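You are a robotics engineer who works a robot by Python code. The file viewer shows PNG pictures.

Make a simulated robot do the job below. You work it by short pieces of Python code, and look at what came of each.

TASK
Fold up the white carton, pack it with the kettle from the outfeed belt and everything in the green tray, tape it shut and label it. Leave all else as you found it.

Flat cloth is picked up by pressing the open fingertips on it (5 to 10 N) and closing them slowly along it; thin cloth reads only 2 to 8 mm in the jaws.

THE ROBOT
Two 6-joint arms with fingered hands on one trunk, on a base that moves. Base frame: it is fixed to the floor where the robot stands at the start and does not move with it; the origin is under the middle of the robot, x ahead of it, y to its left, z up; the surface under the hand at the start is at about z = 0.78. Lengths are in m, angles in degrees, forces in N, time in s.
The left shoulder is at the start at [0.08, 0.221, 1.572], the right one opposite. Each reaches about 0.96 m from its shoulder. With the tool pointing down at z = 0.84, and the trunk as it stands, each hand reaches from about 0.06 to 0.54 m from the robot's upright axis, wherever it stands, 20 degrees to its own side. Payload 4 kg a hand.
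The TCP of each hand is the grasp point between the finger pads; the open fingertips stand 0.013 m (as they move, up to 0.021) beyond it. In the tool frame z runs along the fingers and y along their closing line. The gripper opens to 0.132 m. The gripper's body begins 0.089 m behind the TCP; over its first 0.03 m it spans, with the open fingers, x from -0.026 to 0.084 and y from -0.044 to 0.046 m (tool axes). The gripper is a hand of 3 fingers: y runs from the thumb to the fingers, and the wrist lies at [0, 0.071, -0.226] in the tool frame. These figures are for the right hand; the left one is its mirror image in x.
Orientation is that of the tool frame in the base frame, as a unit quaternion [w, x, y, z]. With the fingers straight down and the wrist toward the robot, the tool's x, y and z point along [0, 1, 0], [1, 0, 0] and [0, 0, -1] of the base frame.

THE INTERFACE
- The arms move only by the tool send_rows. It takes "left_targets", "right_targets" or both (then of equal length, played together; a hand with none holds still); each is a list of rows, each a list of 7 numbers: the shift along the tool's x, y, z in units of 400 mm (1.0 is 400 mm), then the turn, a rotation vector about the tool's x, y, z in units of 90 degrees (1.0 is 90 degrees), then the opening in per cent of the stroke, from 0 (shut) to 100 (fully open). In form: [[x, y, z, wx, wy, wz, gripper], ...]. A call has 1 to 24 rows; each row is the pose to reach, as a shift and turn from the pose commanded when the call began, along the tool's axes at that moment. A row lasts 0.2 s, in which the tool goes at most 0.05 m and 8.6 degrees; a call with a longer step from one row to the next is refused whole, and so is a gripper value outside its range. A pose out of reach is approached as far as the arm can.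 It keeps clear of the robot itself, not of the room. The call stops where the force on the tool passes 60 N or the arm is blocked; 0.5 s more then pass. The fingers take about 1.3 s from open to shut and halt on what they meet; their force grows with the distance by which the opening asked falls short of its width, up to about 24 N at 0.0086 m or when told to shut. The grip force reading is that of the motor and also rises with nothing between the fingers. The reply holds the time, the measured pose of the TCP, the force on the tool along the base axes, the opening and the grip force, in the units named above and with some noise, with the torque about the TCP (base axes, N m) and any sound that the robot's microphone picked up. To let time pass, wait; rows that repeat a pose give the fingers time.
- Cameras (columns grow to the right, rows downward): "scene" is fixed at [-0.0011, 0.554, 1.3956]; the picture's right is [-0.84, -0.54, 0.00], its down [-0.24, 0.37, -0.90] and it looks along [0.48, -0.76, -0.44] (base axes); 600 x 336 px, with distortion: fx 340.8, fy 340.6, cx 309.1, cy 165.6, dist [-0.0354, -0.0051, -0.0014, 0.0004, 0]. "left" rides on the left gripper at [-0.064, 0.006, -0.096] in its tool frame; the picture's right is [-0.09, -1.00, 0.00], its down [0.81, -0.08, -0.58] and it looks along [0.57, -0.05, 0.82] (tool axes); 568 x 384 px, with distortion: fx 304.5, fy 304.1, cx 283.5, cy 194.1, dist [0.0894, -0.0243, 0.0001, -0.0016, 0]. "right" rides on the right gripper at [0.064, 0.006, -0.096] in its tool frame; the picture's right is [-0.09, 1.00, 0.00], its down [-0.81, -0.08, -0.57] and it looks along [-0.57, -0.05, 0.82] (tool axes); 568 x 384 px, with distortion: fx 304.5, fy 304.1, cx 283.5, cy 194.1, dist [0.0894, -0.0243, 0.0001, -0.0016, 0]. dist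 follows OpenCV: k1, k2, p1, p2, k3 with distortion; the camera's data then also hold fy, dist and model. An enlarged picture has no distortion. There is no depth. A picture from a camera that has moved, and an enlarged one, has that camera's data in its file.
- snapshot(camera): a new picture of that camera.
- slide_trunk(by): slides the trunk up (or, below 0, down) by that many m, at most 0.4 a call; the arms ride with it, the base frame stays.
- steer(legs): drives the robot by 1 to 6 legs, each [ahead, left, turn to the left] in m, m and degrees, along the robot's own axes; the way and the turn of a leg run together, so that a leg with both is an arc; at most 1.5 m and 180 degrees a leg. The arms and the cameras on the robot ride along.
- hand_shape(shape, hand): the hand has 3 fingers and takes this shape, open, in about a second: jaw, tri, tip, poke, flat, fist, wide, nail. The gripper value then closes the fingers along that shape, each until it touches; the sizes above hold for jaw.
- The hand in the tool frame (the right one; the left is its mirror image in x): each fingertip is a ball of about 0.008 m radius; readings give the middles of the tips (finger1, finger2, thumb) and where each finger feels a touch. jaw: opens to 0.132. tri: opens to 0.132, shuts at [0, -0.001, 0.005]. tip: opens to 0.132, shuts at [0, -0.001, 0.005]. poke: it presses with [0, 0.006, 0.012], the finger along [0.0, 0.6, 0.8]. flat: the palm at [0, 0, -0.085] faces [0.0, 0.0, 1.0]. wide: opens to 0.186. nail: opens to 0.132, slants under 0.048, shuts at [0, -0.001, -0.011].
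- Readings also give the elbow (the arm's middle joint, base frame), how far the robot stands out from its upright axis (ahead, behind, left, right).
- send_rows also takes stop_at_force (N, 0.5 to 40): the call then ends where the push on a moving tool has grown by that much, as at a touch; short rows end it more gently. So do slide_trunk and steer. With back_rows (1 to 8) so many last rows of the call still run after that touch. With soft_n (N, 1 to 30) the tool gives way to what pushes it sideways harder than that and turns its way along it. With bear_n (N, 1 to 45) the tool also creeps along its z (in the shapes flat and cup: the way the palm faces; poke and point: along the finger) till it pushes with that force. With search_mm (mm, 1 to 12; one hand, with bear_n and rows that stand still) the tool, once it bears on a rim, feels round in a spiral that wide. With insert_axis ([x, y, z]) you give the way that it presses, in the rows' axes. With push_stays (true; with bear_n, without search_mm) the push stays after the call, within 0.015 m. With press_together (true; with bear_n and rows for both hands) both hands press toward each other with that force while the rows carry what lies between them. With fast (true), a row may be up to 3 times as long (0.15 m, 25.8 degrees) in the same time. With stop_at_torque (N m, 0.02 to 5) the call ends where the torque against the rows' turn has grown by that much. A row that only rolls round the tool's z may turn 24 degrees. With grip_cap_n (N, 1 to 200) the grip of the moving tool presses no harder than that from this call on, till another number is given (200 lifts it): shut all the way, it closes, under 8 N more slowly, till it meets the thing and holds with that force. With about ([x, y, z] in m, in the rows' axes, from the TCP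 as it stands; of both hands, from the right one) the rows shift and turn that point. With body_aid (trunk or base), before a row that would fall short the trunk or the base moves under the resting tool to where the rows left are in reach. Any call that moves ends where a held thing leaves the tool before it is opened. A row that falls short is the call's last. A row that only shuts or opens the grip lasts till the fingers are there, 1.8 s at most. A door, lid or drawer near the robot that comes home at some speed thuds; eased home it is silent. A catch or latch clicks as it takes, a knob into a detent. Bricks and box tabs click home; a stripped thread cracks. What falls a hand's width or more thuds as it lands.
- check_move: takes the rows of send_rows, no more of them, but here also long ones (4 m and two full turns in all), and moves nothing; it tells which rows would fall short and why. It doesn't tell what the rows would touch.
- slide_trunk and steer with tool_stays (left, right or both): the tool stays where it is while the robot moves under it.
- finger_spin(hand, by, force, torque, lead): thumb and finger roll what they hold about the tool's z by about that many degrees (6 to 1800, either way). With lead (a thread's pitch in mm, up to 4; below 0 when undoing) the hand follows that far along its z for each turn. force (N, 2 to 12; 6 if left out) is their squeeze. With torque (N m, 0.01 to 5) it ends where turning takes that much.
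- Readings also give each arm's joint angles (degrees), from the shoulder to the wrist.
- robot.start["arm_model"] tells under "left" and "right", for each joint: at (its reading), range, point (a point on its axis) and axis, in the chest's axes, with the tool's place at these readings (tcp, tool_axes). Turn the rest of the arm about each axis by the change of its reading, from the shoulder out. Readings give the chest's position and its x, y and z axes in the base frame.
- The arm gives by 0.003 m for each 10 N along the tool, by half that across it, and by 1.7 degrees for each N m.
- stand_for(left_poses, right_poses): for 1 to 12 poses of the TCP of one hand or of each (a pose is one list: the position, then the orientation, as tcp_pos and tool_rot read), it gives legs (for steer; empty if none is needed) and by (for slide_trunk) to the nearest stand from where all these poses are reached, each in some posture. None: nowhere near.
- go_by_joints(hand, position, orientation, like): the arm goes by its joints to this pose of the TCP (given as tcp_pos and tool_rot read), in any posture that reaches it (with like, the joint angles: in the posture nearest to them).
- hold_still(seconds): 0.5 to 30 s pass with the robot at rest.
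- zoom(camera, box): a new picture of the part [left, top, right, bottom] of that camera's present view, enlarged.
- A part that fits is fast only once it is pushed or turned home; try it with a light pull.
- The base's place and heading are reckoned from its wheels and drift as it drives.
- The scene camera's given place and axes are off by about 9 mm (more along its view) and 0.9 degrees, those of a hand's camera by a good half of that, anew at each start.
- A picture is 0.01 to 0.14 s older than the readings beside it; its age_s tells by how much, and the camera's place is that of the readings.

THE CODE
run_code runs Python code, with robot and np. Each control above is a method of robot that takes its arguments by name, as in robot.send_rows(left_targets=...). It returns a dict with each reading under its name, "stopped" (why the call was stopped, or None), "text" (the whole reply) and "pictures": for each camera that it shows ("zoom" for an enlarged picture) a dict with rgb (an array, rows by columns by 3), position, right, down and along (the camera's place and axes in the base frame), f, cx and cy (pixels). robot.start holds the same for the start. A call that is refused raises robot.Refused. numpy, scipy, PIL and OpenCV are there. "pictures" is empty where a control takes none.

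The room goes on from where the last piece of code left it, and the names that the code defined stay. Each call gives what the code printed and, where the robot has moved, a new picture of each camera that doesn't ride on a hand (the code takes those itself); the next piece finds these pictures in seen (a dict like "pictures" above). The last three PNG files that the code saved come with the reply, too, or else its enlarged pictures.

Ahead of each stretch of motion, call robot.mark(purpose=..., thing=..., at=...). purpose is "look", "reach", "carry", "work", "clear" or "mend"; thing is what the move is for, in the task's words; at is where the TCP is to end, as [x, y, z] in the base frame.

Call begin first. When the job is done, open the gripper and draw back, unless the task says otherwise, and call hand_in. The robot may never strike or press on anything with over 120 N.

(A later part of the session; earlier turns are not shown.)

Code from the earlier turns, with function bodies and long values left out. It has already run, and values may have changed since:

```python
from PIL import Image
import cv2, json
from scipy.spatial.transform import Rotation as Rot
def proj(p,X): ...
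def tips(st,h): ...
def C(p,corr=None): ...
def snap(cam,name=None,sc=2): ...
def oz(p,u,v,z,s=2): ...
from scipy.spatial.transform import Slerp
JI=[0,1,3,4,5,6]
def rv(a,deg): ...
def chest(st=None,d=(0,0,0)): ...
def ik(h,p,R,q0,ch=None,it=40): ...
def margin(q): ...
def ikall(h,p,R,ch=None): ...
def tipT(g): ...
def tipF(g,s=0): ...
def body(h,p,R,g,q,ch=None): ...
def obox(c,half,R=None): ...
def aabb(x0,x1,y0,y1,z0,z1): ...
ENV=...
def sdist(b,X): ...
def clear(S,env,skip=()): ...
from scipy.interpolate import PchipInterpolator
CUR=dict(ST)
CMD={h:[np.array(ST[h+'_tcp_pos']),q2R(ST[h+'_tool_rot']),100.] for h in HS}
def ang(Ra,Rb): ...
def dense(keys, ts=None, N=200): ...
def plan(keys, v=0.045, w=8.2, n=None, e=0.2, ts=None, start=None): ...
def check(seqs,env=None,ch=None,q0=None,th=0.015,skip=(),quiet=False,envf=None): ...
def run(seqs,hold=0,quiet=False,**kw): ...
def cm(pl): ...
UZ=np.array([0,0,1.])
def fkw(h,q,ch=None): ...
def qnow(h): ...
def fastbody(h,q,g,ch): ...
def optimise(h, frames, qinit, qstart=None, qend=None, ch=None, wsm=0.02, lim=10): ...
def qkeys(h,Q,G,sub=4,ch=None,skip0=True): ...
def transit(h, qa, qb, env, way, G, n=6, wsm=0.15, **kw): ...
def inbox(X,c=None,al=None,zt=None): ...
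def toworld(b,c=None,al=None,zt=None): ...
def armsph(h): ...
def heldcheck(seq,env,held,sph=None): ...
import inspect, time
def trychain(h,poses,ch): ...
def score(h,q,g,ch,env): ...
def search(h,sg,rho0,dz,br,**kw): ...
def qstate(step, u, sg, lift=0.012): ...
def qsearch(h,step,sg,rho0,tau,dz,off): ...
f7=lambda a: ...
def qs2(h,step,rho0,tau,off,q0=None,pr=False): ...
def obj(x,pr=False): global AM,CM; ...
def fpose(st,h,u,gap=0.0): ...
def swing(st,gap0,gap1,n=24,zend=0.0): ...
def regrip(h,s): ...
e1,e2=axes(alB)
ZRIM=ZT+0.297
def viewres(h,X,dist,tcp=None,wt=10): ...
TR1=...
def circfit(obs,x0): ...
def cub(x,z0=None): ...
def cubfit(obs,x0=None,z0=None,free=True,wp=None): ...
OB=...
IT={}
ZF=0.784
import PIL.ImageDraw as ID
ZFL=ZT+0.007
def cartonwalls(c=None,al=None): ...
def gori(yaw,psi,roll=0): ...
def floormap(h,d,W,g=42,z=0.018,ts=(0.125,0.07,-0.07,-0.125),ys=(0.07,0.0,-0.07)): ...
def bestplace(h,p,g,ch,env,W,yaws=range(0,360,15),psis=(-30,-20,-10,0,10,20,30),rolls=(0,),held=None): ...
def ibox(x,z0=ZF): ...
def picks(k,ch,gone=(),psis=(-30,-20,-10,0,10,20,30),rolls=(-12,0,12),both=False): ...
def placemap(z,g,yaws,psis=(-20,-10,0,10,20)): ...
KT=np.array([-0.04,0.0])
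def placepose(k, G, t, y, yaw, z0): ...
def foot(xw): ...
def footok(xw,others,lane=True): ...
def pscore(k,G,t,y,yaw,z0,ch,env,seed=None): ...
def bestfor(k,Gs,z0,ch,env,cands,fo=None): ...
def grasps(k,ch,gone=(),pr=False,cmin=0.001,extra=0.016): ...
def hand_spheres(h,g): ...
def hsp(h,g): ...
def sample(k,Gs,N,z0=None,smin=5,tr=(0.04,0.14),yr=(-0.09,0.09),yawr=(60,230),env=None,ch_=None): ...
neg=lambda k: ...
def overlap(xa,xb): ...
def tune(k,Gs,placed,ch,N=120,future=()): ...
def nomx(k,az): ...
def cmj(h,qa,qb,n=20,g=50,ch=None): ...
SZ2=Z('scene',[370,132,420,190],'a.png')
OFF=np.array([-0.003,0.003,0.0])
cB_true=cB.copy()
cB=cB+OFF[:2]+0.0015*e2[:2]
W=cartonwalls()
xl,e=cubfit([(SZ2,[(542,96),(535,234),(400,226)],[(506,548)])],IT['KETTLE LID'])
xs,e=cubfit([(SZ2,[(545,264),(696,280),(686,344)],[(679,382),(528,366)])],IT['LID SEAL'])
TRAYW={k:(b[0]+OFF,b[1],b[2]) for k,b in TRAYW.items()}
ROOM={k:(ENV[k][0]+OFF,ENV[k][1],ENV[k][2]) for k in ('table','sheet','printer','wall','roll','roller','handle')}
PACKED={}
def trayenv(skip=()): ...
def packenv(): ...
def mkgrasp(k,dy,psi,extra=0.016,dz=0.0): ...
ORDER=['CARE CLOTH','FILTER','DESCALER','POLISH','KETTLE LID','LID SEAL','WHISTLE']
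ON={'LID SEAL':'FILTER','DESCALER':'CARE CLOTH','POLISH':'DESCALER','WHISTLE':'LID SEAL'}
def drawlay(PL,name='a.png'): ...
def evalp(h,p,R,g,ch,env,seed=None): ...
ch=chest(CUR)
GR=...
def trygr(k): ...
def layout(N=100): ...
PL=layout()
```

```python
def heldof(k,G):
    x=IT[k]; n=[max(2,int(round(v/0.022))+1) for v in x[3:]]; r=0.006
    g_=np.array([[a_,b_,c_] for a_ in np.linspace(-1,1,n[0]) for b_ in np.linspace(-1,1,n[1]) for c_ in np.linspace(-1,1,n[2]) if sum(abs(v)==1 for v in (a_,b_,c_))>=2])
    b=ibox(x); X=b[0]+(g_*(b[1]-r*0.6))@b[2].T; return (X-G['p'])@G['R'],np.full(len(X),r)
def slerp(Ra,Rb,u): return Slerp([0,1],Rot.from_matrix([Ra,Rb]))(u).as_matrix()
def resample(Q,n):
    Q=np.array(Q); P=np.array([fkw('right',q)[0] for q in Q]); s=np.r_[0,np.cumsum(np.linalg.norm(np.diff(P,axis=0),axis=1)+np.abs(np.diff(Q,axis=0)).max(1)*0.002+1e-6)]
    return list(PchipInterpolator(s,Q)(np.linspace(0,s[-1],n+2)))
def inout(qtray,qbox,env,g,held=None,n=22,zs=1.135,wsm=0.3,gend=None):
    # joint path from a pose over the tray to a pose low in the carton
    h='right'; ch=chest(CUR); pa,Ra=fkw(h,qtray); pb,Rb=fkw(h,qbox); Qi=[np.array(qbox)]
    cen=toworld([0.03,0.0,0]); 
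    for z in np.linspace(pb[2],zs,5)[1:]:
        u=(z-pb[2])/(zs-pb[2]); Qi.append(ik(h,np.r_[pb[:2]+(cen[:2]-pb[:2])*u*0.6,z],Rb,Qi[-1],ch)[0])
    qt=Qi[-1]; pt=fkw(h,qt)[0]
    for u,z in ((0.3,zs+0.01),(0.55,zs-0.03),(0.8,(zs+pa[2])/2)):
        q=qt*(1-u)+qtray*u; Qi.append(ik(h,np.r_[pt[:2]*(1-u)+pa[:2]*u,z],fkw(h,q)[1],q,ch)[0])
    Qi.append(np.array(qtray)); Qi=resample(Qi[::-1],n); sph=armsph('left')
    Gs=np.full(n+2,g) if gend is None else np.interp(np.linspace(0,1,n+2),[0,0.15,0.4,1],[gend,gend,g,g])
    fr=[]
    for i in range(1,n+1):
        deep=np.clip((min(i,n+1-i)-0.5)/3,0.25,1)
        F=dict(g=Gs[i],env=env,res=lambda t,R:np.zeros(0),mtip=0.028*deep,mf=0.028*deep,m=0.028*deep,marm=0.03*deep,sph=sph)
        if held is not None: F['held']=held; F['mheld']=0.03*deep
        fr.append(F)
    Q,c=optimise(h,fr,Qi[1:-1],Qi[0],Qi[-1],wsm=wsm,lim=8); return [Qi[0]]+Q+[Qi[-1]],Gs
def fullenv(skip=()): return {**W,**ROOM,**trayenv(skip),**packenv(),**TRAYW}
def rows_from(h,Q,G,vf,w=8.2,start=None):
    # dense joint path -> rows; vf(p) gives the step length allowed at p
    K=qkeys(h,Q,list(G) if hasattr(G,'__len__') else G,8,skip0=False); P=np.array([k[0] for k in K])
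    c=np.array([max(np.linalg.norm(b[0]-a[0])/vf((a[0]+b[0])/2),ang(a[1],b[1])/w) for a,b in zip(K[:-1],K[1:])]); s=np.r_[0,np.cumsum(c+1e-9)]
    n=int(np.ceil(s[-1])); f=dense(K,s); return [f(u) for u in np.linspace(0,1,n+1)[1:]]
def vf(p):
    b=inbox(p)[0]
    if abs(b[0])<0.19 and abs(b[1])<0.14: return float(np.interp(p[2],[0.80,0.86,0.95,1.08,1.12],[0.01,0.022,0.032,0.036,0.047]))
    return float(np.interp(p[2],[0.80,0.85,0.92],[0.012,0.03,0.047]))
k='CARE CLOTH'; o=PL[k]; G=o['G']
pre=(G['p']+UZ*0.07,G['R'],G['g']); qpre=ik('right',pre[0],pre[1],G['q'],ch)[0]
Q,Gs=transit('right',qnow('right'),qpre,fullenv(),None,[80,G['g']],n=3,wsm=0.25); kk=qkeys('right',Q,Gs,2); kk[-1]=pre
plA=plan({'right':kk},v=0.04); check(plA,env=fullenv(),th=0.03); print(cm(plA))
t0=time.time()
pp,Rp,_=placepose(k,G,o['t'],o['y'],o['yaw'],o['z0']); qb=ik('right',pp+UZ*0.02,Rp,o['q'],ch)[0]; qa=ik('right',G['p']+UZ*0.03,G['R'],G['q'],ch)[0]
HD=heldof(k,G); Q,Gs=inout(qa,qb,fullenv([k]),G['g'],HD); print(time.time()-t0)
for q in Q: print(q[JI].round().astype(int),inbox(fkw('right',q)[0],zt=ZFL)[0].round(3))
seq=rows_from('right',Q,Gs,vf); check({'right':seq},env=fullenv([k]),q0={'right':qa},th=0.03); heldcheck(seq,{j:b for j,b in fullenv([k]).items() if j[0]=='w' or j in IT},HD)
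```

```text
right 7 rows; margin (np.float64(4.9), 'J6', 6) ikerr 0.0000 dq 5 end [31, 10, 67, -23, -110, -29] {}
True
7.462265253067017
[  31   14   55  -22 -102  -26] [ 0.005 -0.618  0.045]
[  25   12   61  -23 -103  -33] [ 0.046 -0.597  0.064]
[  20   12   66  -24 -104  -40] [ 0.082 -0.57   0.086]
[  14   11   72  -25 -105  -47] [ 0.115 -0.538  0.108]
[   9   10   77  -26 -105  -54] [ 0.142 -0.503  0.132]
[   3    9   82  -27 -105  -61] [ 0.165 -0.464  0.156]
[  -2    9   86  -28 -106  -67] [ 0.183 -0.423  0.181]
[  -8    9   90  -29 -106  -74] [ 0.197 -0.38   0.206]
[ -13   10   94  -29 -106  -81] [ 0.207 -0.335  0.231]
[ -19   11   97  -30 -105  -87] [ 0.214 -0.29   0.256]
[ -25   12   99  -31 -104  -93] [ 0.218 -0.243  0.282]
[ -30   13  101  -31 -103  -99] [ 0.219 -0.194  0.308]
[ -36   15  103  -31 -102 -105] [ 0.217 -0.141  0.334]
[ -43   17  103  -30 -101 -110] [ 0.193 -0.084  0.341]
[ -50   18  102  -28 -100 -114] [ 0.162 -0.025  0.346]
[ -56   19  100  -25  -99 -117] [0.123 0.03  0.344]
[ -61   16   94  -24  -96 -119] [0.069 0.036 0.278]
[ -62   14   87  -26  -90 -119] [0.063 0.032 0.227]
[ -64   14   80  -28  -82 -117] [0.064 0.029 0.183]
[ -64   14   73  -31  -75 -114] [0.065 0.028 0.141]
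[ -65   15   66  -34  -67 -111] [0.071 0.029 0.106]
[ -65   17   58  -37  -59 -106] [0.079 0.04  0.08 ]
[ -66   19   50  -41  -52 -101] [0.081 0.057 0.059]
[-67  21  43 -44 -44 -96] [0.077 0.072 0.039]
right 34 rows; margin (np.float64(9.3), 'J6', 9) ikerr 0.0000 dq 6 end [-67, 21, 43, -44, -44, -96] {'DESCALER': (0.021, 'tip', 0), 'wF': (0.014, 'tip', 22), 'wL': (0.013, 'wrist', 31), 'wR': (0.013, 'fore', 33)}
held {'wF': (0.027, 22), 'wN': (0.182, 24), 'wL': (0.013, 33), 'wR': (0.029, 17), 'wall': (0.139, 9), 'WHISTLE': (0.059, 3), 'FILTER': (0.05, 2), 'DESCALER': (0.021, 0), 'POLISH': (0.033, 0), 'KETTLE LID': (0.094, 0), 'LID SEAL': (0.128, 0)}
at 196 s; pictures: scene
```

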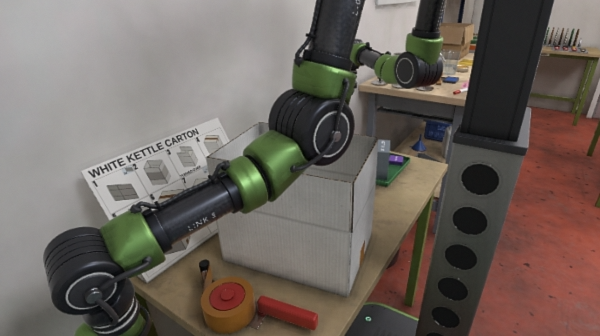

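```python
def inout(qtray,qbox,env,g,held=None,n=22,zs=1.135,wsm=0.3,gend=None,wp=25):
    h='right'; ch=chest(CUR); pa,Ra=fkw(h,qtray); pb,Rb=fkw(h,qbox); Qi=[np.array(qbox)]
    cen=toworld([0.055,0.02,0]); 
    for z in np.linspace(pb[2],zs-0.035,5)[1:]:
        u=min(1,(z-pb[2])/0.1); Qi.append(ik(h,np.r_[pb[:2]+(cen[:2]-pb[:2])*u,z],Rb,Qi[-1],ch)[0])
    qt=Qi[-1]; p1=toworld([0.06,-0.03,zs],zt=0); p2=toworld([0.07,-0.13,zs+0.003],zt=0)
    for u,p in ((0.08,p1),(0.25,p2),(0.55,np.r_[p2[:2]*0.55+pa[:2]*0.45,zs*0.65+pa[2]*0.35]),(0.82,np.r_[p2[:2]*0.17+pa[:2]*0.83,zs*0.27+pa[2]*0.73])):
        q=qt*(1-u)+qtray*u; Qi.append(ik(h,p,fkw(h,q)[1],q,ch)[0])
    Qi.append(np.array(qtray)); Qi=resample(Qi[::-1],n); sph=armsph('left')
    Gs=np.full(n+2,g) if gend is None else np.interp(np.linspace(0,1,n+2),[0,0.12,0.45,1],[gend,gend,g,g])
    fr=[]
    for i in range(1,n+1):
        deep=np.clip((min(i,n+1-i)-0.5)/3,0.25,1); P=fkw(h,Qi[i])[0]
        F=dict(g=Gs[i],env=env,res=lambda t,R,P=P:(t-P)*wp,mtip=0.03*deep,mf=0.028*deep,m=0.028*deep,marm=0.03*deep,sph=sph)
        if held is not None: F['held']=held; F['mheld']=0.033*deep
        fr.append(F)
    Q,c=optimise(h,fr,Qi[1:-1],Qi[0],Qi[-1],wsm=wsm,lim=8); return [Qi[0]]+Q+[Qi[-1]],Gs
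pre=(G['p']+UZ*0.05,G['R'],G['g']+6); qpre=ik('right',pre[0],pre[1],G['q'],ch)[0]
Q,Gs=transit('right',qnow('right'),qpre,fullenv(),None,[80,pre[2]],n=3,wsm=0.25); kk=qkeys('right',Q,Gs,2); kk[-1]=pre
plA=plan({'right':kk},v=0.04); check(plA,env=fullenv(),th=0.03)
if cm(plA):
    robot.mark(purpose='reach',thing='CARE CLOTH box in the green tray',at=[float(x) for x in G['p']])
    r=run(plA); P1=snap('right','a.png')
    def showit(p,name,keys=None):
        L=[]
        for j,x in IT.items():
            if j in PACKED: continue
            T,B=cub(x); L+=[(T[i],T[(i+1)%4]) for i in range(4)]
        im=Image.fromarray(cv2.resize(p['rgb'],None,fx=2,fy=2,interpolation=cv2.INTER_CUBIC)); d=ID.Draw(im); q=C(p)
        for a_,b_ in L:
            X=np.linspace(a_,b_,6)
            if ((X-q['position'])@q['along']).min()<0.03: continue
            uv=proj(q,X)*2+0.5
            if np.abs(uv).max()<2500: d.line([tuple(x) for x in uv],fill='white')
        im.save(name)
    showit(P1,'a.png')
```

```text
right 7 rows; margin (np.float64(8.6), 'J6', 6) ikerr 0.0000 dq 6 end [31, 12, 61, -23, -106, -27] {}
  >> stops so far: 1, the hardest at 62 N
t 198.2
r tcp [ 0.5127 -0.6445  0.8532] err [-1.2 -1.4  0.2] 0.3 deg F [0.4, -0.2, -0.1] T [0.01, -0.01, 0.04] w 0.0957 gf 0.0 q [31, 11, 62, -23, -107, -28]
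at 198 s; pictures: scene, a.png
```

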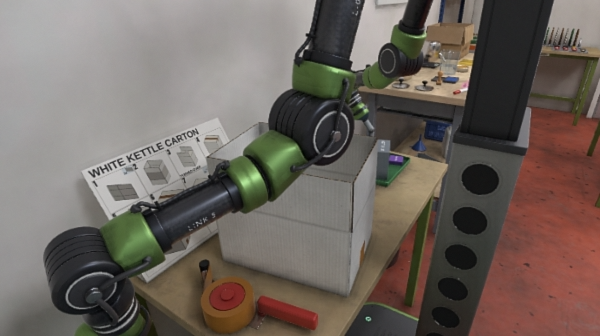

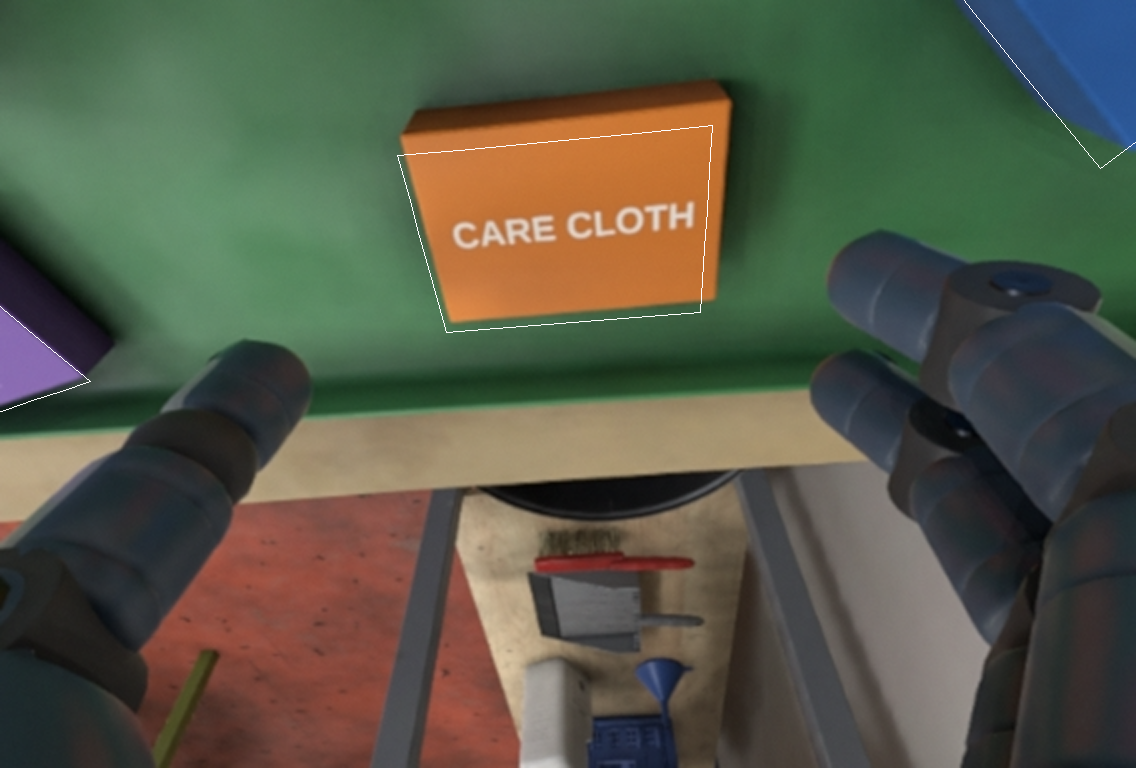

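```python
obs=[(P1,[(401,134),(732,99),(717,298),(451,322)],[(418,110),(716,81)])]
for z0 in (0.784,0.787,0.790,0.793):
    x,e=cubfit(obs,IT[k],z0=z0); x2,e2_=cubfit(OB[k][:1],IT[k],z0=z0); print(z0,x[:6].round(4),round(e,2),'far view',x2[:6].round(4))
print('tips seen vs read',(proj(C(P1),tips(CUR,'right'))*2).round())
for nm,(u,v) in [('table edge a',(0,522)),('table edge b',(880,462))]:
    for z in (0.781,0.787): print(nm,z,oz(P1,u,v,z).round(4))
for nm,(u,v) in [('TR1 table edge a',(530,672)),('b',(880,240))]:
    for z in (0.781,0.787): print(nm,z,oz(TR1,u,v,z).round(4))
```

```text
0.784 [  0.5171  -0.6391 178.6727   0.071    0.0484   0.0175] 0.5 far view [  0.5169  -0.6466 178.5916   0.0703   0.0484   0.0165]
0.787 [  0.5172  -0.6378 178.6727   0.0696   0.0475   0.0172] 0.49 far view [  0.5163  -0.6436 178.5916   0.0696   0.0479   0.0164]
0.79 [  0.5173  -0.6366 178.6727   0.0683   0.0466   0.0168] 0.48 far view [  0.5157  -0.6406 178.5916   0.0688   0.0474   0.0162]
0.793 [  0.5174  -0.6353 178.6727   0.0669   0.0456   0.0165] 0.47 far view [  0.5151  -0.6376 178.5916   0.0681   0.0469   0.016 ]
tips seen vs read [[860. 285.]
 [842. 395.]
 [266. 385.]]
table edge a 0.781 [ 0.2801 -0.7482  0.781 ]
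table edge a 0.787 [ 0.2892 -0.7416  0.787 ]
table edge b 0.781 [ 0.6195 -0.7577  0.781 ]
table edge b 0.787 [ 0.6158 -0.7508  0.787 ]
TR1 table edge a 0.781 [ 0.369  -0.7492  0.781 ]
TR1 table edge a 0.787 [ 0.3709 -0.7411  0.787 ]
b 0.781 [ 0.81   -0.7334  0.781 ]
b 0.787 [ 0.8027 -0.7256  0.787 ]
at 198 s; pictures: none, as the robot has not moved
```

```python
ZF=0.787; OFF2=np.array([-0.001,0.0045])
def ibox(x,z0=None):
    z0=ZF if z0 is None else z0; return obox([x[0],x[1],z0+x[5]/2],[x[3]/2,x[4]/2,x[5]/2],rv(UZ,x[2]))
for j,o_ in OB.items(): IT[j]=cubfit(o_,z0=ZF)[0][:6]; IT[j][:2]+=OFF2
IT['KETTLE LID']=np.array([0.3667-0.001,-0.5407+0.0045,108.9,0.1103,0.0492,0.1095]); IT['LID SEAL'][:2]+=[0.002,0.004]
IT[k]=cubfit(obs,IT[k],z0=ZF)[0][:6]
def grab(k,dy,psi,dz=0.0,squeeze=0.0055,shift=None,extra=0.016):
    G=mkgrasp(k,dy,psi,extra=extra,dz=dz); G['gh']=(G['w']-squeeze)/0.132*100
    p,R,g=G['p']+(0 if shift is None else shift),G['R'],G['g']; p0=CMD['right'][0]
    pl=plan({'right':[(np.r_[p[:2],p[2]+0.6*(p0[2]-p[2])],R,(g+CMD['right'][2])/2),(p,R,g)]},v=0.018,e=0.3)
    pl['right']+=[(G['p'],R,G['gh'])]*2
    robot.mark(purpose='reach',thing=k+' box',at=[float(x) for x in G['p']]); r=run(pl); return G
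G=grab(k,180,-5); print(tips(CUR,'right').round(4)); P2=snap('right','a.png')
```

```text
>> left_mean force: [0.16, -0.17, -0.05]
  >> right_mean force: [0.25, 0.02, 0.09]
  >> right_touch: [[0.0128, 0.0346, 0.0055], [-0.0121, 0.0349, 0.0048], [-0.0006, -0.035, 0.0038]]
  >> stops so far: 1, the hardest at 62 N
t 200.9
r tcp [ 0.5198 -0.638   0.8047] err [ 2.6 -0.6 -1.3] 0.4 deg F [-0.7, 0.4, 0.9] T [0.0, -0.03, -0.03] w 0.0656 gf 4.3 q [30, 16, 46, -21, -96, -22]
[[ 0.5615 -0.6279  0.7983]
 [ 0.5608 -0.6521  0.8007]
 [ 0.4778 -0.6366  0.8015]]
at 201 s; pictures: scene, a.png
```

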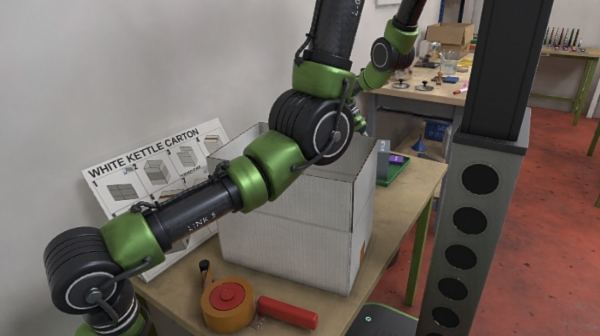

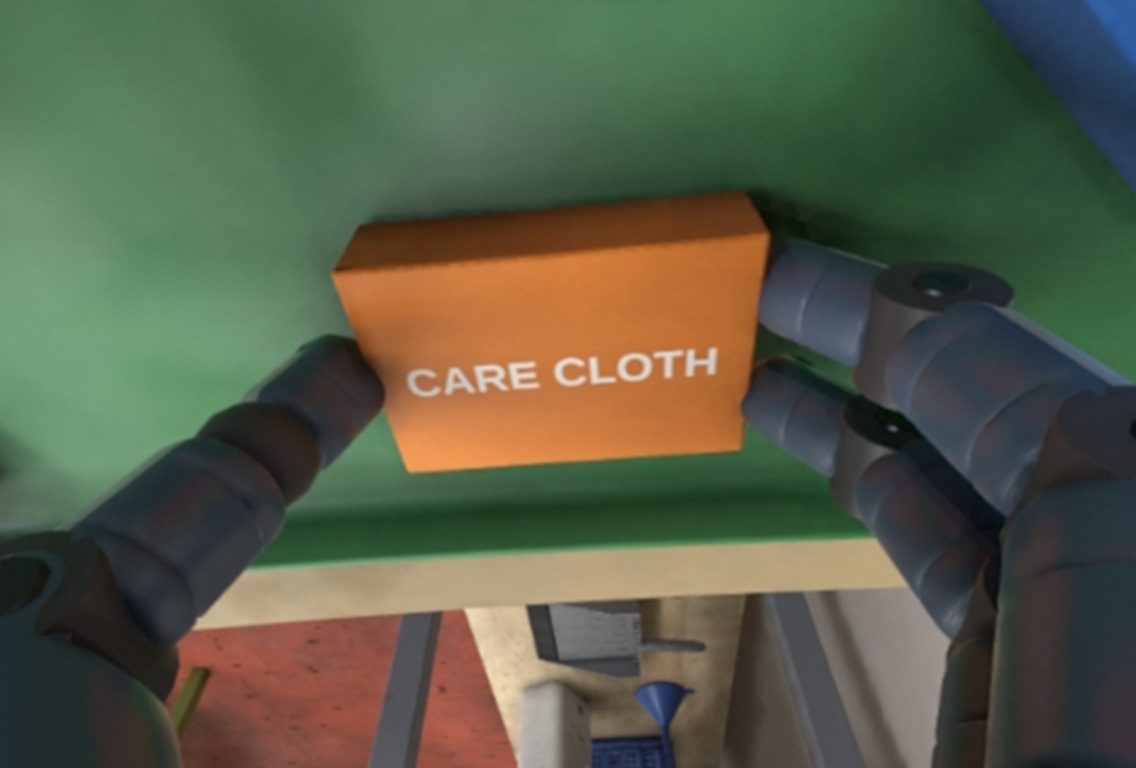

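```python
cB=cB_true+np.array([-0.001,0.0045])+0.0015*e2[:2]; W=cartonwalls()
def plancarry(k,G,N=120):
    fut=[nomx(j,0) for j in ('CARE CLOTH','KETTLE LID') if j not in PACKED and j!=k and ON.get(k)!=j]
    o=tune(k,[G],dict(PACKED),chest(CUR),N,fut); ch=chest(CUR)
    print('place',round(o['s'],1),round(o['t'],3),round(o['y'],3),round(o['yaw']),o['q'][JI].round().astype(int).tolist())
    pp,Rp,_=placepose(k,G,o['t'],o['y'],o['yaw'],o['z0']); o['p'],o['R']=pp,Rp
    qb=ik('right',pp+UZ*0.02,Rp,o['q'],ch)[0]; qa=ik('right',G['p']+UZ*0.03,G['R'],G['q'],ch)[0]
    o['HD']=HD=heldof(k,G); env=fullenv([k]); Q,Gs=inout(qa,qb,env,G['gh'],HD); o['Q']=Q
    seq=[(G['p']+UZ*0.006,G['R'],G['gh']),(G['p']+UZ*0.03,G['R'],G['gh'])]+rows_from('right',Q,Gs,vf)
    seq[-1]=(pp+UZ*0.02,Rp,G['gh']); seq+=[(pp+UZ*0.009,Rp,G['gh']),(pp+UZ*0.0025,Rp,G['gh'])]
    check({'right':seq},env=env,th=0.025); heldcheck(seq[2:-2],{j:b for j,b in env.items() if j in W or j in IT},HD)
    ins=[i for i,s in enumerate(seq) if inbox(s[0])[0][1]>-0.02]; o['seq']=seq; o['cut']=ins[0]+1; return o
G['gh']-=1.5
o=plancarry(k,G); print(len(o['seq']),o['cut'])
first={'right':o['seq'][:o['cut']]}
if cm({'right':o['seq']}):
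    robot.mark(purpose='carry',thing=k+' box into the carton',at=[float(x) for x in o['p']])
    r=run(first); P3=snap('right')
    def showbox(p,name):
        im=Image.fromarray(cv2.resize(p['rgb'],None,fx=2,fy=2,interpolation=cv2.INTER_CUBIC)); d=ID.Draw(im); q=C(p); L=[]
        for z in (ZFL,ZRIM-0.115,ZRIM):
            P=[toworld([a_*0.163,b_*0.113,0],zt=z) for a_,b_ in ((1,1),(1,-1),(-1,-1),(-1,1))]; L+=[(P[i],P[(i+1)%4]) for i in range(4)]
        for j,o_ in PACKED.items():
            T,B=cub(o_['xw'],o_['z0']); L+=[(T[i],T[(i+1)%4]) for i in range(4)]
        for a_,b_ in L:
            X=np.linspace(a_,b_,24); v=X-q['position']; ok=(v@q['along'])>0.62*np.linalg.norm(v,axis=1)
            if ok.sum()>1: d.line([tuple(x) for x in proj(q,X[ok])*2+0.5],fill='red')
        im.save(name)
    showbox(P3,'a.png')
```

```text
place 16.7 0.079 0.07 181 [-66, 26, 30, -50, -39, -88]
right 43 rows; margin (np.float64(7.8), 'J6', 28) ikerr 0.0001 dq 9 end [-66, 25, 32, -49, -40, -89] {'table': (0.014, 'tip', 42), 'DESCALER': (0.021, 'tip', 3), 'wF': (0.018, 'thumb', 38), 'wL': (0.012, 'wrist', 38), 'wR': (0.014, 'fore', 40)}
held {'wF': (0.024, 21), 'wN': (0.166, 31), 'wL': (0.016, 38), 'wR': (0.02, 21), 'WHISTLE': (0.095, 5), 'FILTER': (0.042, 5), 'DESCALER': (0.02, 3), 'POLISH': (0.024, 1), 'KETTLE LID': (0.08, 1), 'LID SEAL': (0.116, 0)}
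43 28
  >> right_touch: [[0.0117, 0.0354, 0.0056], [-0.0117, 0.0341, 0.0048], [0.0005, -0.0349, 0.0037]]
  >> stops so far: 1, the hardest at 62 N
  >> right_touch: [[0.0119, 0.0343, 0.0049], [-0.0101, 0.0343, 0.0054], [-0.0003, -0.0348, 0.0032]]
  >> stops so far: 1, the hardest at 62 N
t 208.2
r tcp [ 0.5407 -0.0219  1.1427] err [-1.7  0.4 -2.5] 0.3 deg F [1.2, 0.5, 0.0] T [-0.02, 0.01, -0.02] w 0.0649 gf 7.2 q [-49, 29, 87, -13, -107, -144]
at 208 s; pictures: scene, a.png
```

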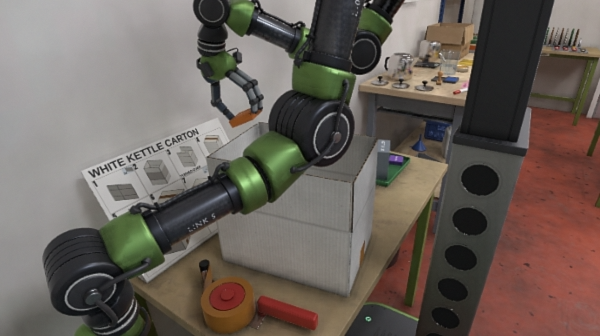

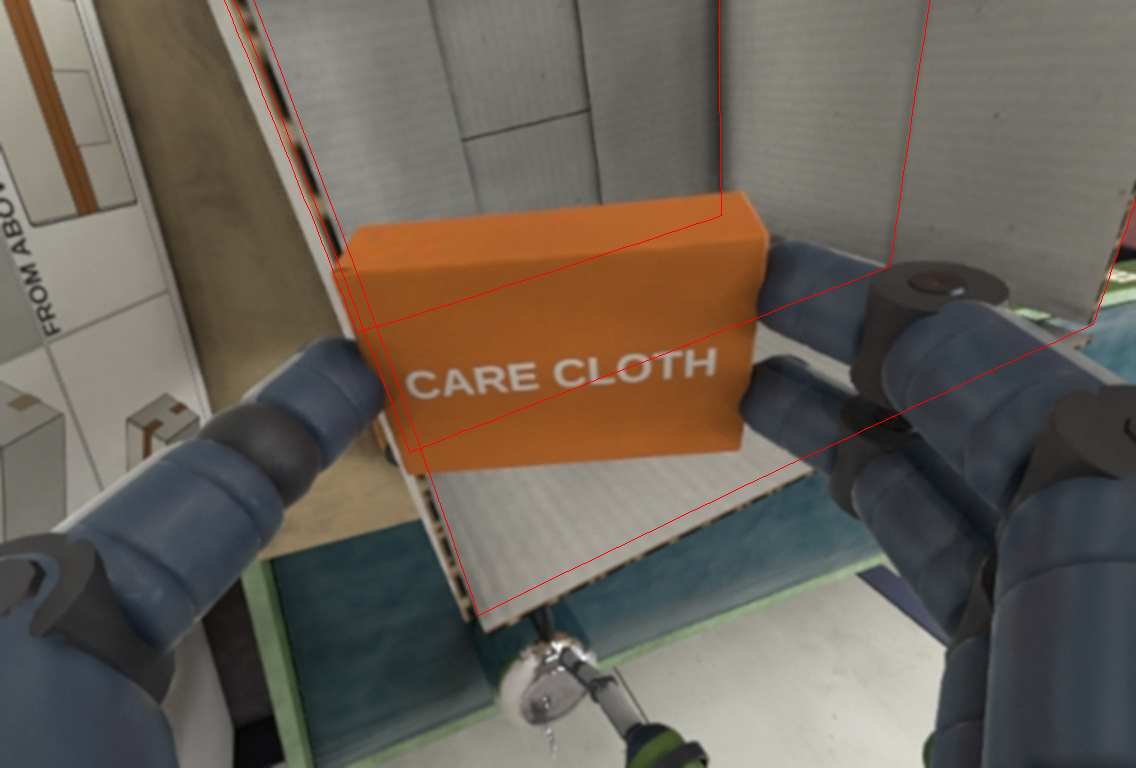

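```python
def putdown(k,o,start=None):
    G=o['G']; seq=o['seq'][o['cut'] if start is None else start:]
    r=run({'right':seq})
    if r['stopped']: return False
    F=np.array(CUR['right_force']); print('force at the place',F)
    if np.linalg.norm(F)>9: return False
    robot.mark(purpose='clear',thing=k+' box: let go',at=[float(x) for x in seq[-1][0]+UZ*0.02])
    p,R,_=seq[-1]; r=run({'right':[(p,R,G['g']-1.5),(p+UZ*0.004,R,G['g']-1.5),(o['p']+UZ*0.02,R,G['g']-1.5)]},quiet=True); PACKED[k]=o; return True
print(putdown(k,o)); P4=snap('right'); showbox(P4,'a.png')
```

```text
>> right_touch: [[0.0127, 0.0349, 0.0043], [-0.0098, 0.0348, 0.0049], [-0.0002, -0.0353, 0.0041]]
  >> stops so far: 1, the hardest at 62 N
t 212.3
r tcp [0.4713 0.0482 0.8085] err [ 1.7 -0.3 -1.5] 0.1 deg F [-0.5, -0.4, -0.1] T [-0.02, 0.02, -0.02] w 0.0648 gf 6.6 q [-66, 25, 33, -50, -40, -89]
force at the place [-0.5 -0.4 -0.1]
True
at 214 s; pictures: scene, a.png
```

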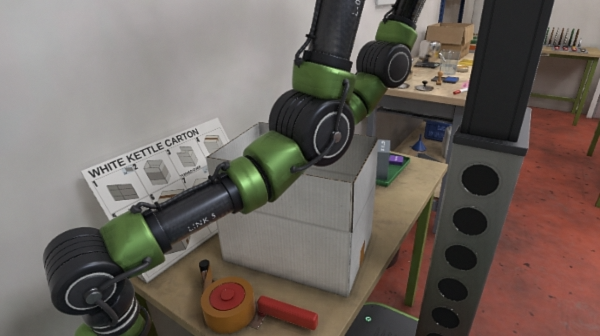

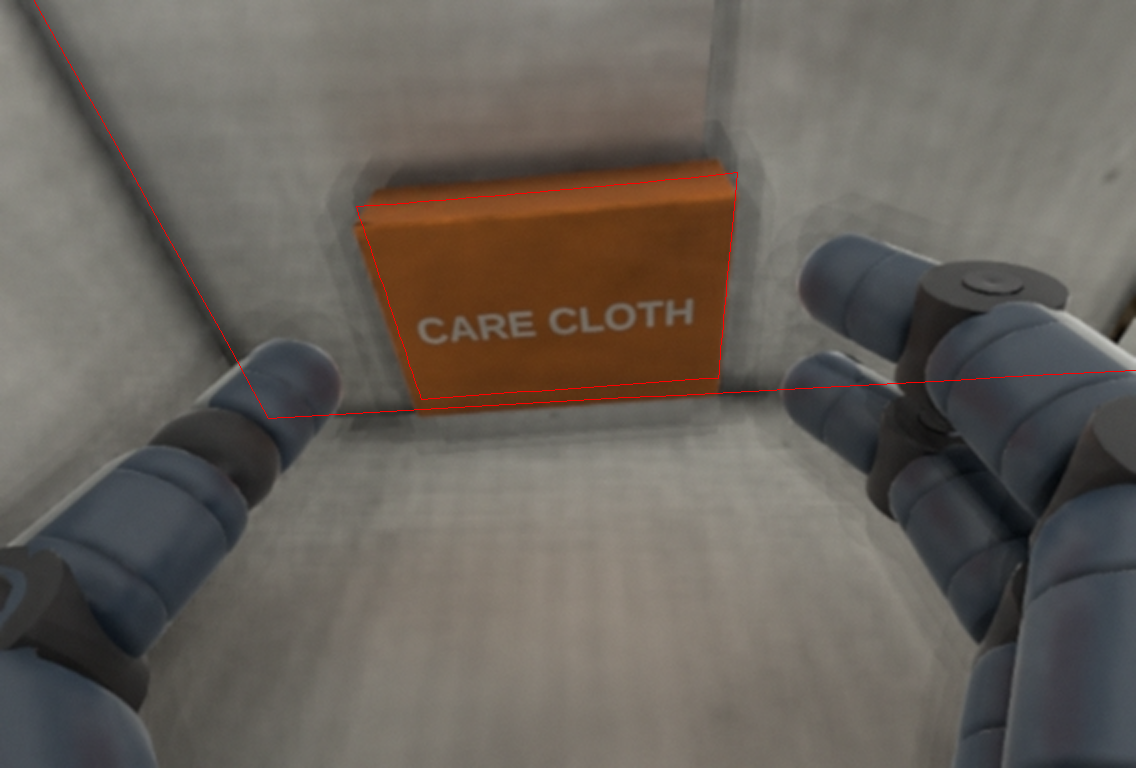

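```python
def refit_packed(k,p,T):
    o=PACKED[k]; P=np.array([oz(p,u,v,o['z0']+o['xw'][5]) for u,v in T]); M=cub(o['xw'],o['z0'])[0]; idx=[np.linalg.norm(M-x,axis=1).argmin() for x in P]
    d=(P-M[idx]).mean(0); o['xw'][:2]+=d[:2]; b=inbox(np.r_[o['xw'][:2],0])[0]; o['t'],o['y']=b[0],b[1]; print(k,'shift',d.round(4),'now',b[:2].round(4))
refit_packed(k,P4,[(358,226),(737,192),(719,394),(417,417)])
def gonext(k,dy,psi,hgt=0.05,go=True):
    G=mkgrasp(k,dy,psi); ch=chest(CUR); pre=(G['p']+UZ*hgt,G['R'],min(100,G['g']+5)); qpre=ik('right',pre[0],pre[1],G['q'],ch)[0]
    env=fullenv(); Q,Gs=inout(qpre,qnow('right'),env,CMD['right'][2],gend=pre[2])
    def vo(p):
        b=inbox(p)[0]
        if abs(b[0])<0.19 and abs(b[1])<0.14: return float(np.interp(p[2],[0.80,0.86,0.95,1.08,1.12],[0.015,0.028,0.04,0.04,0.048]))
        return float(np.interp(p[2],[0.82,0.87,0.92],[0.015,0.035,0.048]))
    seq=rows_from('right',Q[::-1],Gs[::-1],vo); seq[-1]=pre
    check({'right':seq},env=env,th=0.02)
    if go and cm({'right':seq}):
        robot.mark(purpose='reach',thing=k+' box in the green tray',at=[float(x) for x in G['p']])
        n=len(seq)
        if n>24:
            c=[i for i,s in enumerate(seq) if s[0][2]>1.10]; c=max(n-24,min(24,c[0]+1)); r=run({'right':seq[:c]},quiet=True)
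            global PT; PT=snap('right'); showbox(PT,'b.png')
            if r['stopped']: return None
            r=run({'right':seq[c:]})
        else: r=run({'right':seq})
        p=snap('right'); showit(p,'a.png'); return p
k='FILTER'; P1=gonext(k,90,5,hgt=0.045)
```

```text
CARE CLOTH shift [-0.0002  0.0045  0.    ] now [0.0797 0.0747]
right 31 rows; margin (np.float64(5.9), 'J6', 30) ikerr 0.0001 dq 9 end [16, 20, 49, 0, -109, -8] {'wF': (0.019, 'thumb', 0), 'wL': (0.015, 'wrist', 0), 'wR': (0.013, 'tip', 10), 'printer': (0.014, 'tip', 26)}
  >> stops so far: 1, the hardest at 62 N
t 221.4
r tcp [ 0.5997 -0.5064  0.8497] err [ 1.5 -1.1 -1.3] 0.3 deg F [0.0, 0.2, -0.9] T [0.02, 0.01, 0.01] w 0.0624 gf 0.0 q [16, 19, 51, 0, -110, -8]
at 221 s; pictures: scene, b.png, a.png
```

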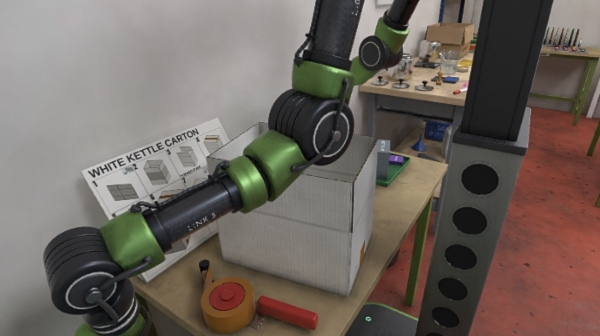

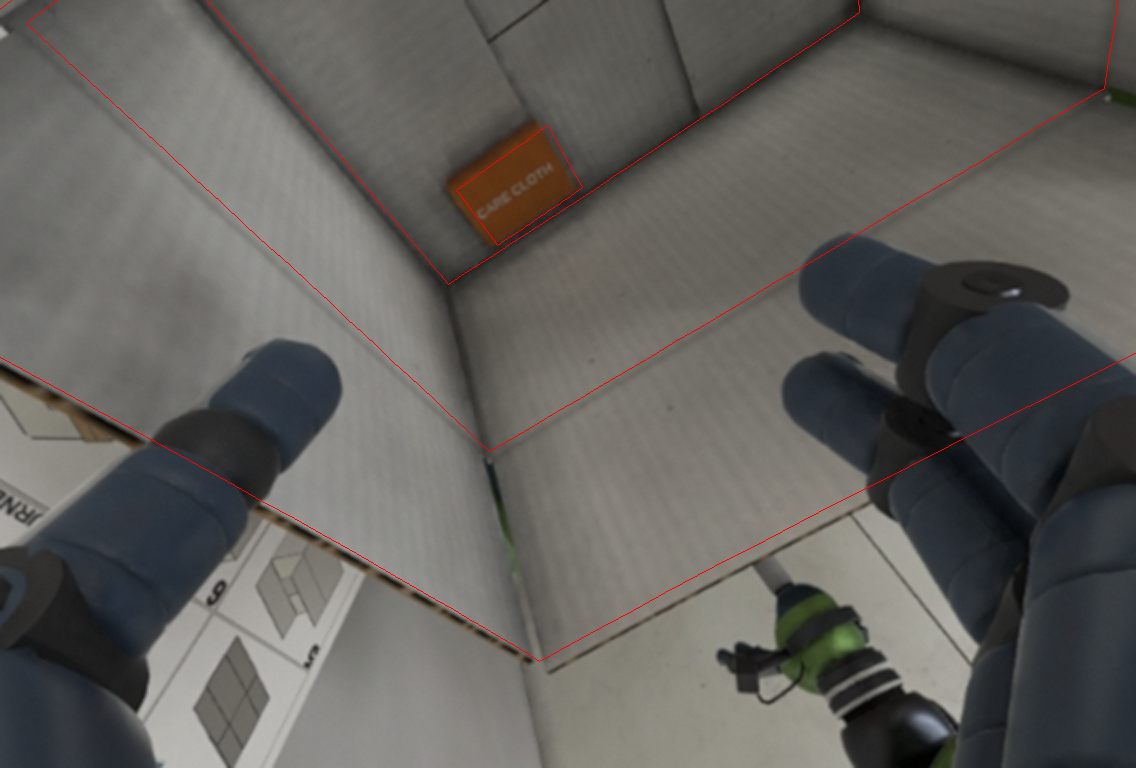

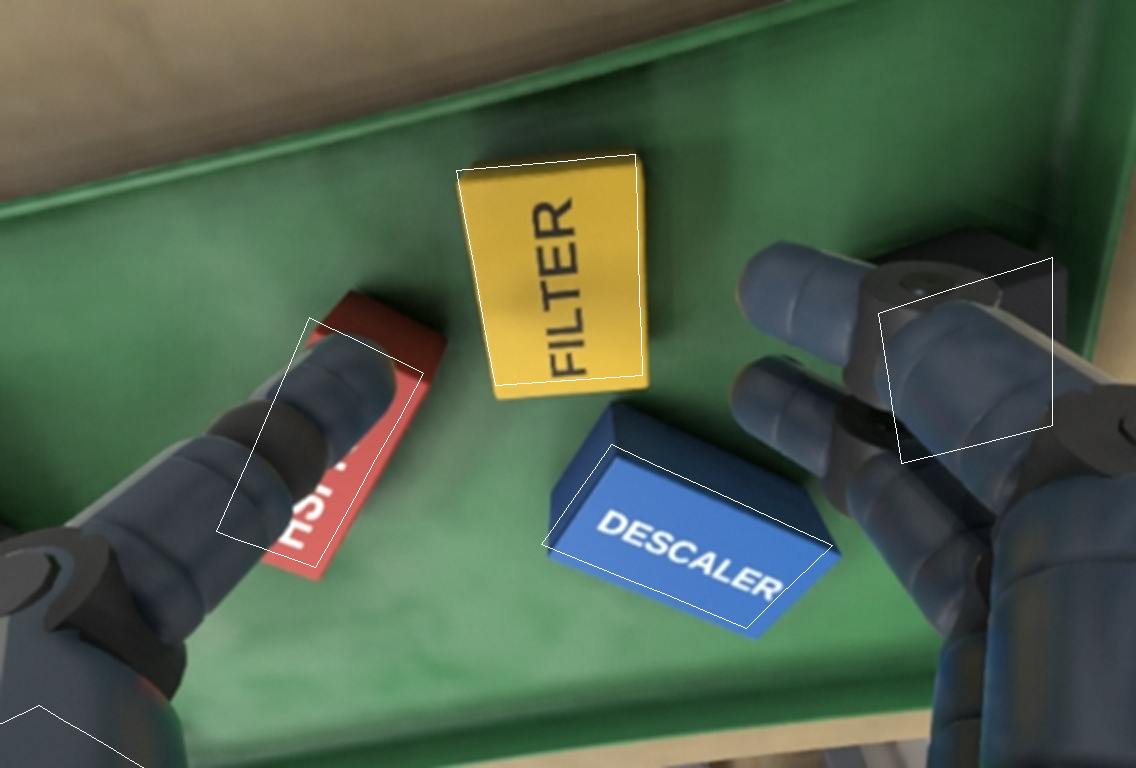

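```python
def refit(k,p,T):
    x=IT[k]; P=np.array([oz(p,u,v,ZF+x[5]) for u,v in T]); M=cub(x)[0]; idx=[np.linalg.norm(M-v,axis=1).argmin() for v in P]; d=(P-M[idx]).mean(0)
    if len(T)>=3:
        A_=M[idx][:,:2]-M[idx][:,:2].mean(0); B_=P[:,:2]-P[:,:2].mean(0); da=np.degrees(np.arctan2((A_[:,0]*B_[:,1]-A_[:,1]*B_[:,0]).sum(),(A_*B_).sum())); x[2]+=da
    else: da=0
    x[:2]+=d[:2]; print(k,'shift',d[:2].round(4),round(da,1)); return d
refit('FILTER',P1,[(460,181),(644,166),(649,388),(497,399)]); refit('DESCALER',P1,[(620,455),(842,554),(757,640),(549,557)]); d=refit('POLISH',P1,[(429,384),(320,581)]); IT['WHISTLE'][:2]+=d[:2]
ROOM['label']=aabb(0.615,0.78,-0.445,-0.295,0.85,0.88)
G=grab(k,90,5,squeeze=0.007,extra=0.014); P2=snap('right','b.png')
print('touch',CUR['right_touch'],CUR['right_grip_force'])
```

```text
FILTER shift [ 0.0003 -0.0033] -0.3
DESCALER shift [ 0.0017 -0.0049] 0.6
POLISH shift [-0.0005 -0.0044] 0
  >> left_mean force: [0.15, -0.1, -0.17]
  >> right_mean force: [-0.02, -0.53, -0.08]
  >> right_touch: [[0.0125, 0.021, 0.0049], [-0.0114, 0.0215, 0.0051], [-0.0001, -0.0192, 0.0031]]
  >> stops so far: 1, the hardest at 62 N
t 224.2
r tcp [ 0.6012 -0.5091  0.8056] err [ 2.7 -0.5 -0.4] 0.3 deg F [-0.4, 0.0, 0.5] T [0.0, 0.01, 0.03] w 0.037 gf 14.6 q [17, 28, 28, 0, -95, -8]
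touch [[0.0125, 0.021, 0.0049], [-0.0114, 0.0215, 0.0051], [-0.0001, -0.0192, 0.0031]] 14.6
at 224 s; pictures: scene, b.png
```

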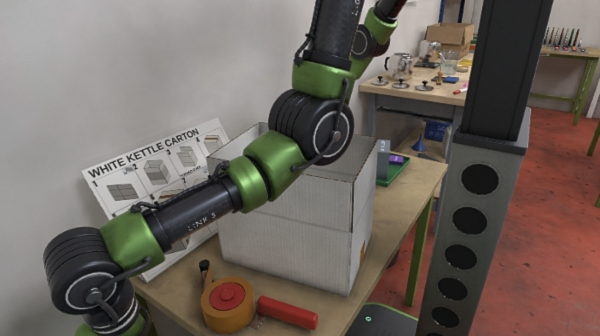

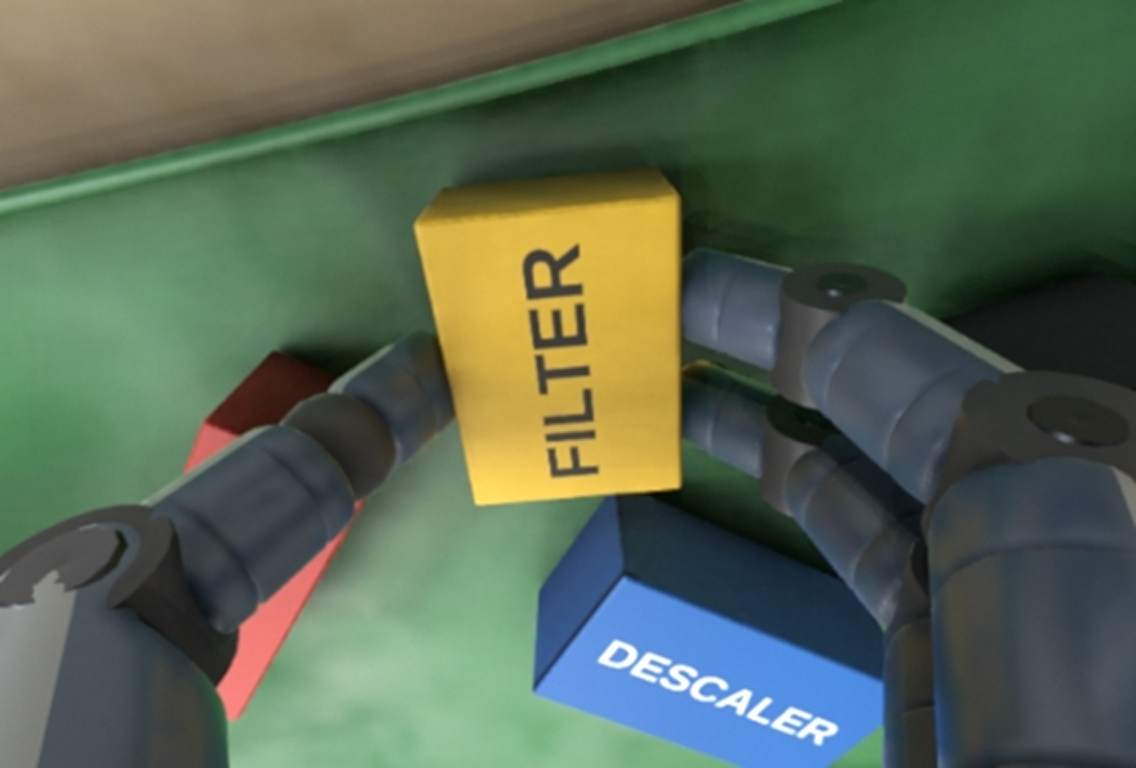

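```python
def carry(k,G,go=True,o=None):
    o=o or plancarry(k,G); n=len(o['seq']); o['cut']=max(min(24,o['cut']),n-24) if n<=48 else o['cut']; print('rows',n,o['cut'])
    if go and o['s']>4 and cm({'right':o['seq']}):
        robot.mark(purpose='carry',thing=k+' box into the carton',at=[float(x) for x in o['p']])
        r=run({'right':o['seq'][:o['cut']]},quiet=True)
        if r['stopped'] or CUR['right_grip_force']<2: print('lost?',CUR['right_grip_force']); return o,None
        if putdown(k,o):
            p=snap('right'); showbox(p,'a.png'); return o,p
    return o,None
o,_=carry(k,G,go=False)
```

```text
place 13.0 0.089 0.013 174 [-64, 25, 32, -50, -50, -91]
right 43 rows; margin (np.float64(7.5), 'J6', 28) ikerr 0.0000 dq 13 end [-64, 25, 34, -49, -51, -92] {'table': (0.014, 'tip', 42), 'POLISH': (0.012, 'thumb', 0), 't0': (0.025, 'tip', 0), 'label': (0.024, 'tip', 6), 'wF': (0.018, 'thumb', 39), 'wR': (0.012, 'fore', 40), 'wL': (0.014, 'wrist', 37), 'CARE CLOTH': (0.016, 'tip', 42)}
held {'wF': (0.013, 22), 'wN': (0.174, 32), 'wL': (0.05, 30), 'wR': (0.013, 22), 'WHISTLE': (0.034, 2), 'DESCALER': (0.024, 0), 'POLISH': (0.024, 0), 'KETTLE LID': (0.18, 0), 'LID SEAL': (0.236, 0), 'CARE CLOTH': (0.009, 38)}
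rows 43 24
at 224 s; pictures: none, as the robot has not moved
```

```python
src=inspect.getsource(inout).replace("zs=1.135","zs=1.15").replace("F=dict(g=Gs[i],env=env,","F=dict(g=Gs[i],env=(envhi if P[2]>1.095 else env),").replace("fr=[]","fr=[]; envhi={**env,**{j:(b[0]+UZ*0.007,b[1]+UZ*0.007,b[2]) for j,b in W.items()}}").replace("n=22","n=26")
exec(src); INOUT_SRC=src
o,_=carry(k,G,go=False)
for s in o['seq'][16:32]: print(inbox(s[0],zt=ZRIM)[0].round(3),end=' ')
```

```text
place 13.0 0.089 0.013 175 [-64, 25, 32, -50, -50, -91]
right 44 rows; margin (np.float64(7.4), 'J6', 29) ikerr 0.0000 dq 13 end [-64, 25, 34, -49, -51, -92] {'table': (0.014, 'tip', 43), 'POLISH': (0.012, 'thumb', 0), 't0': (0.025, 'tip', 0), 'wF': (0.019, 'thumb', 43), 'wL': (0.014, 'wrist', 38), 'wR': (0.012, 'fore', 41), 'CARE CLOTH': (0.016, 'tip', 43)}
held {'wF': (0.023, 23), 'wN': (0.177, 33), 'wL': (0.053, 31), 'wR': (0.023, 23), 'WHISTLE': (0.036, 2), 'DESCALER': (0.024, 0), 'POLISH': (0.023, 0), 'KETTLE LID': (0.18, 0), 'LID SEAL': (0.236, 0), 'CARE CLOTH': (0.008, 39)}
rows 44 24
[ 0.137 -0.352 -0.113] [ 0.134 -0.336 -0.105] [ 0.132 -0.319 -0.096] [ 0.131 -0.302 -0.086] [ 0.132 -0.285 -0.076] [ 0.135 -0.266 -0.063] [ 0.141 -0.244 -0.047] [ 0.151 -0.22  -0.028] [ 0.165 -0.196 -0.002] [ 0.181 -0.164  0.028] [ 0.193 -0.129  0.057] [ 0.183 -0.086  0.07 ] [ 0.159 -0.046  0.072] [ 0.129 -0.012  0.065] [0.095 0.009 0.041] [0.068 0.025 0.013]
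at 224 s; pictures: none, as the robot has not moved
```

```python
o,P4=carry(k,G,o=o)
```

```text
rows 44 24
  >> right_touch: [[0.012, 0.0201, 0.0053], [-0.012, 0.0205, 0.0053], [-0.0009, -0.0203, 0.0038]]
  >> stops so far: 1, the hardest at 62 N
t 234.3
r tcp [ 0.4902 -0.0058  0.8111] err [ 1.5 -0.3  1.1] 0.3 deg F [0.5, 0.0, 0.0] T [0.01, -0.02, 0.0] w 0.0364 gf 12.2 q [-64, 24, 34, -49, -51, -92]
force at the place [0.5 0.  0. ]
at 236 s; pictures: scene, a.png
```

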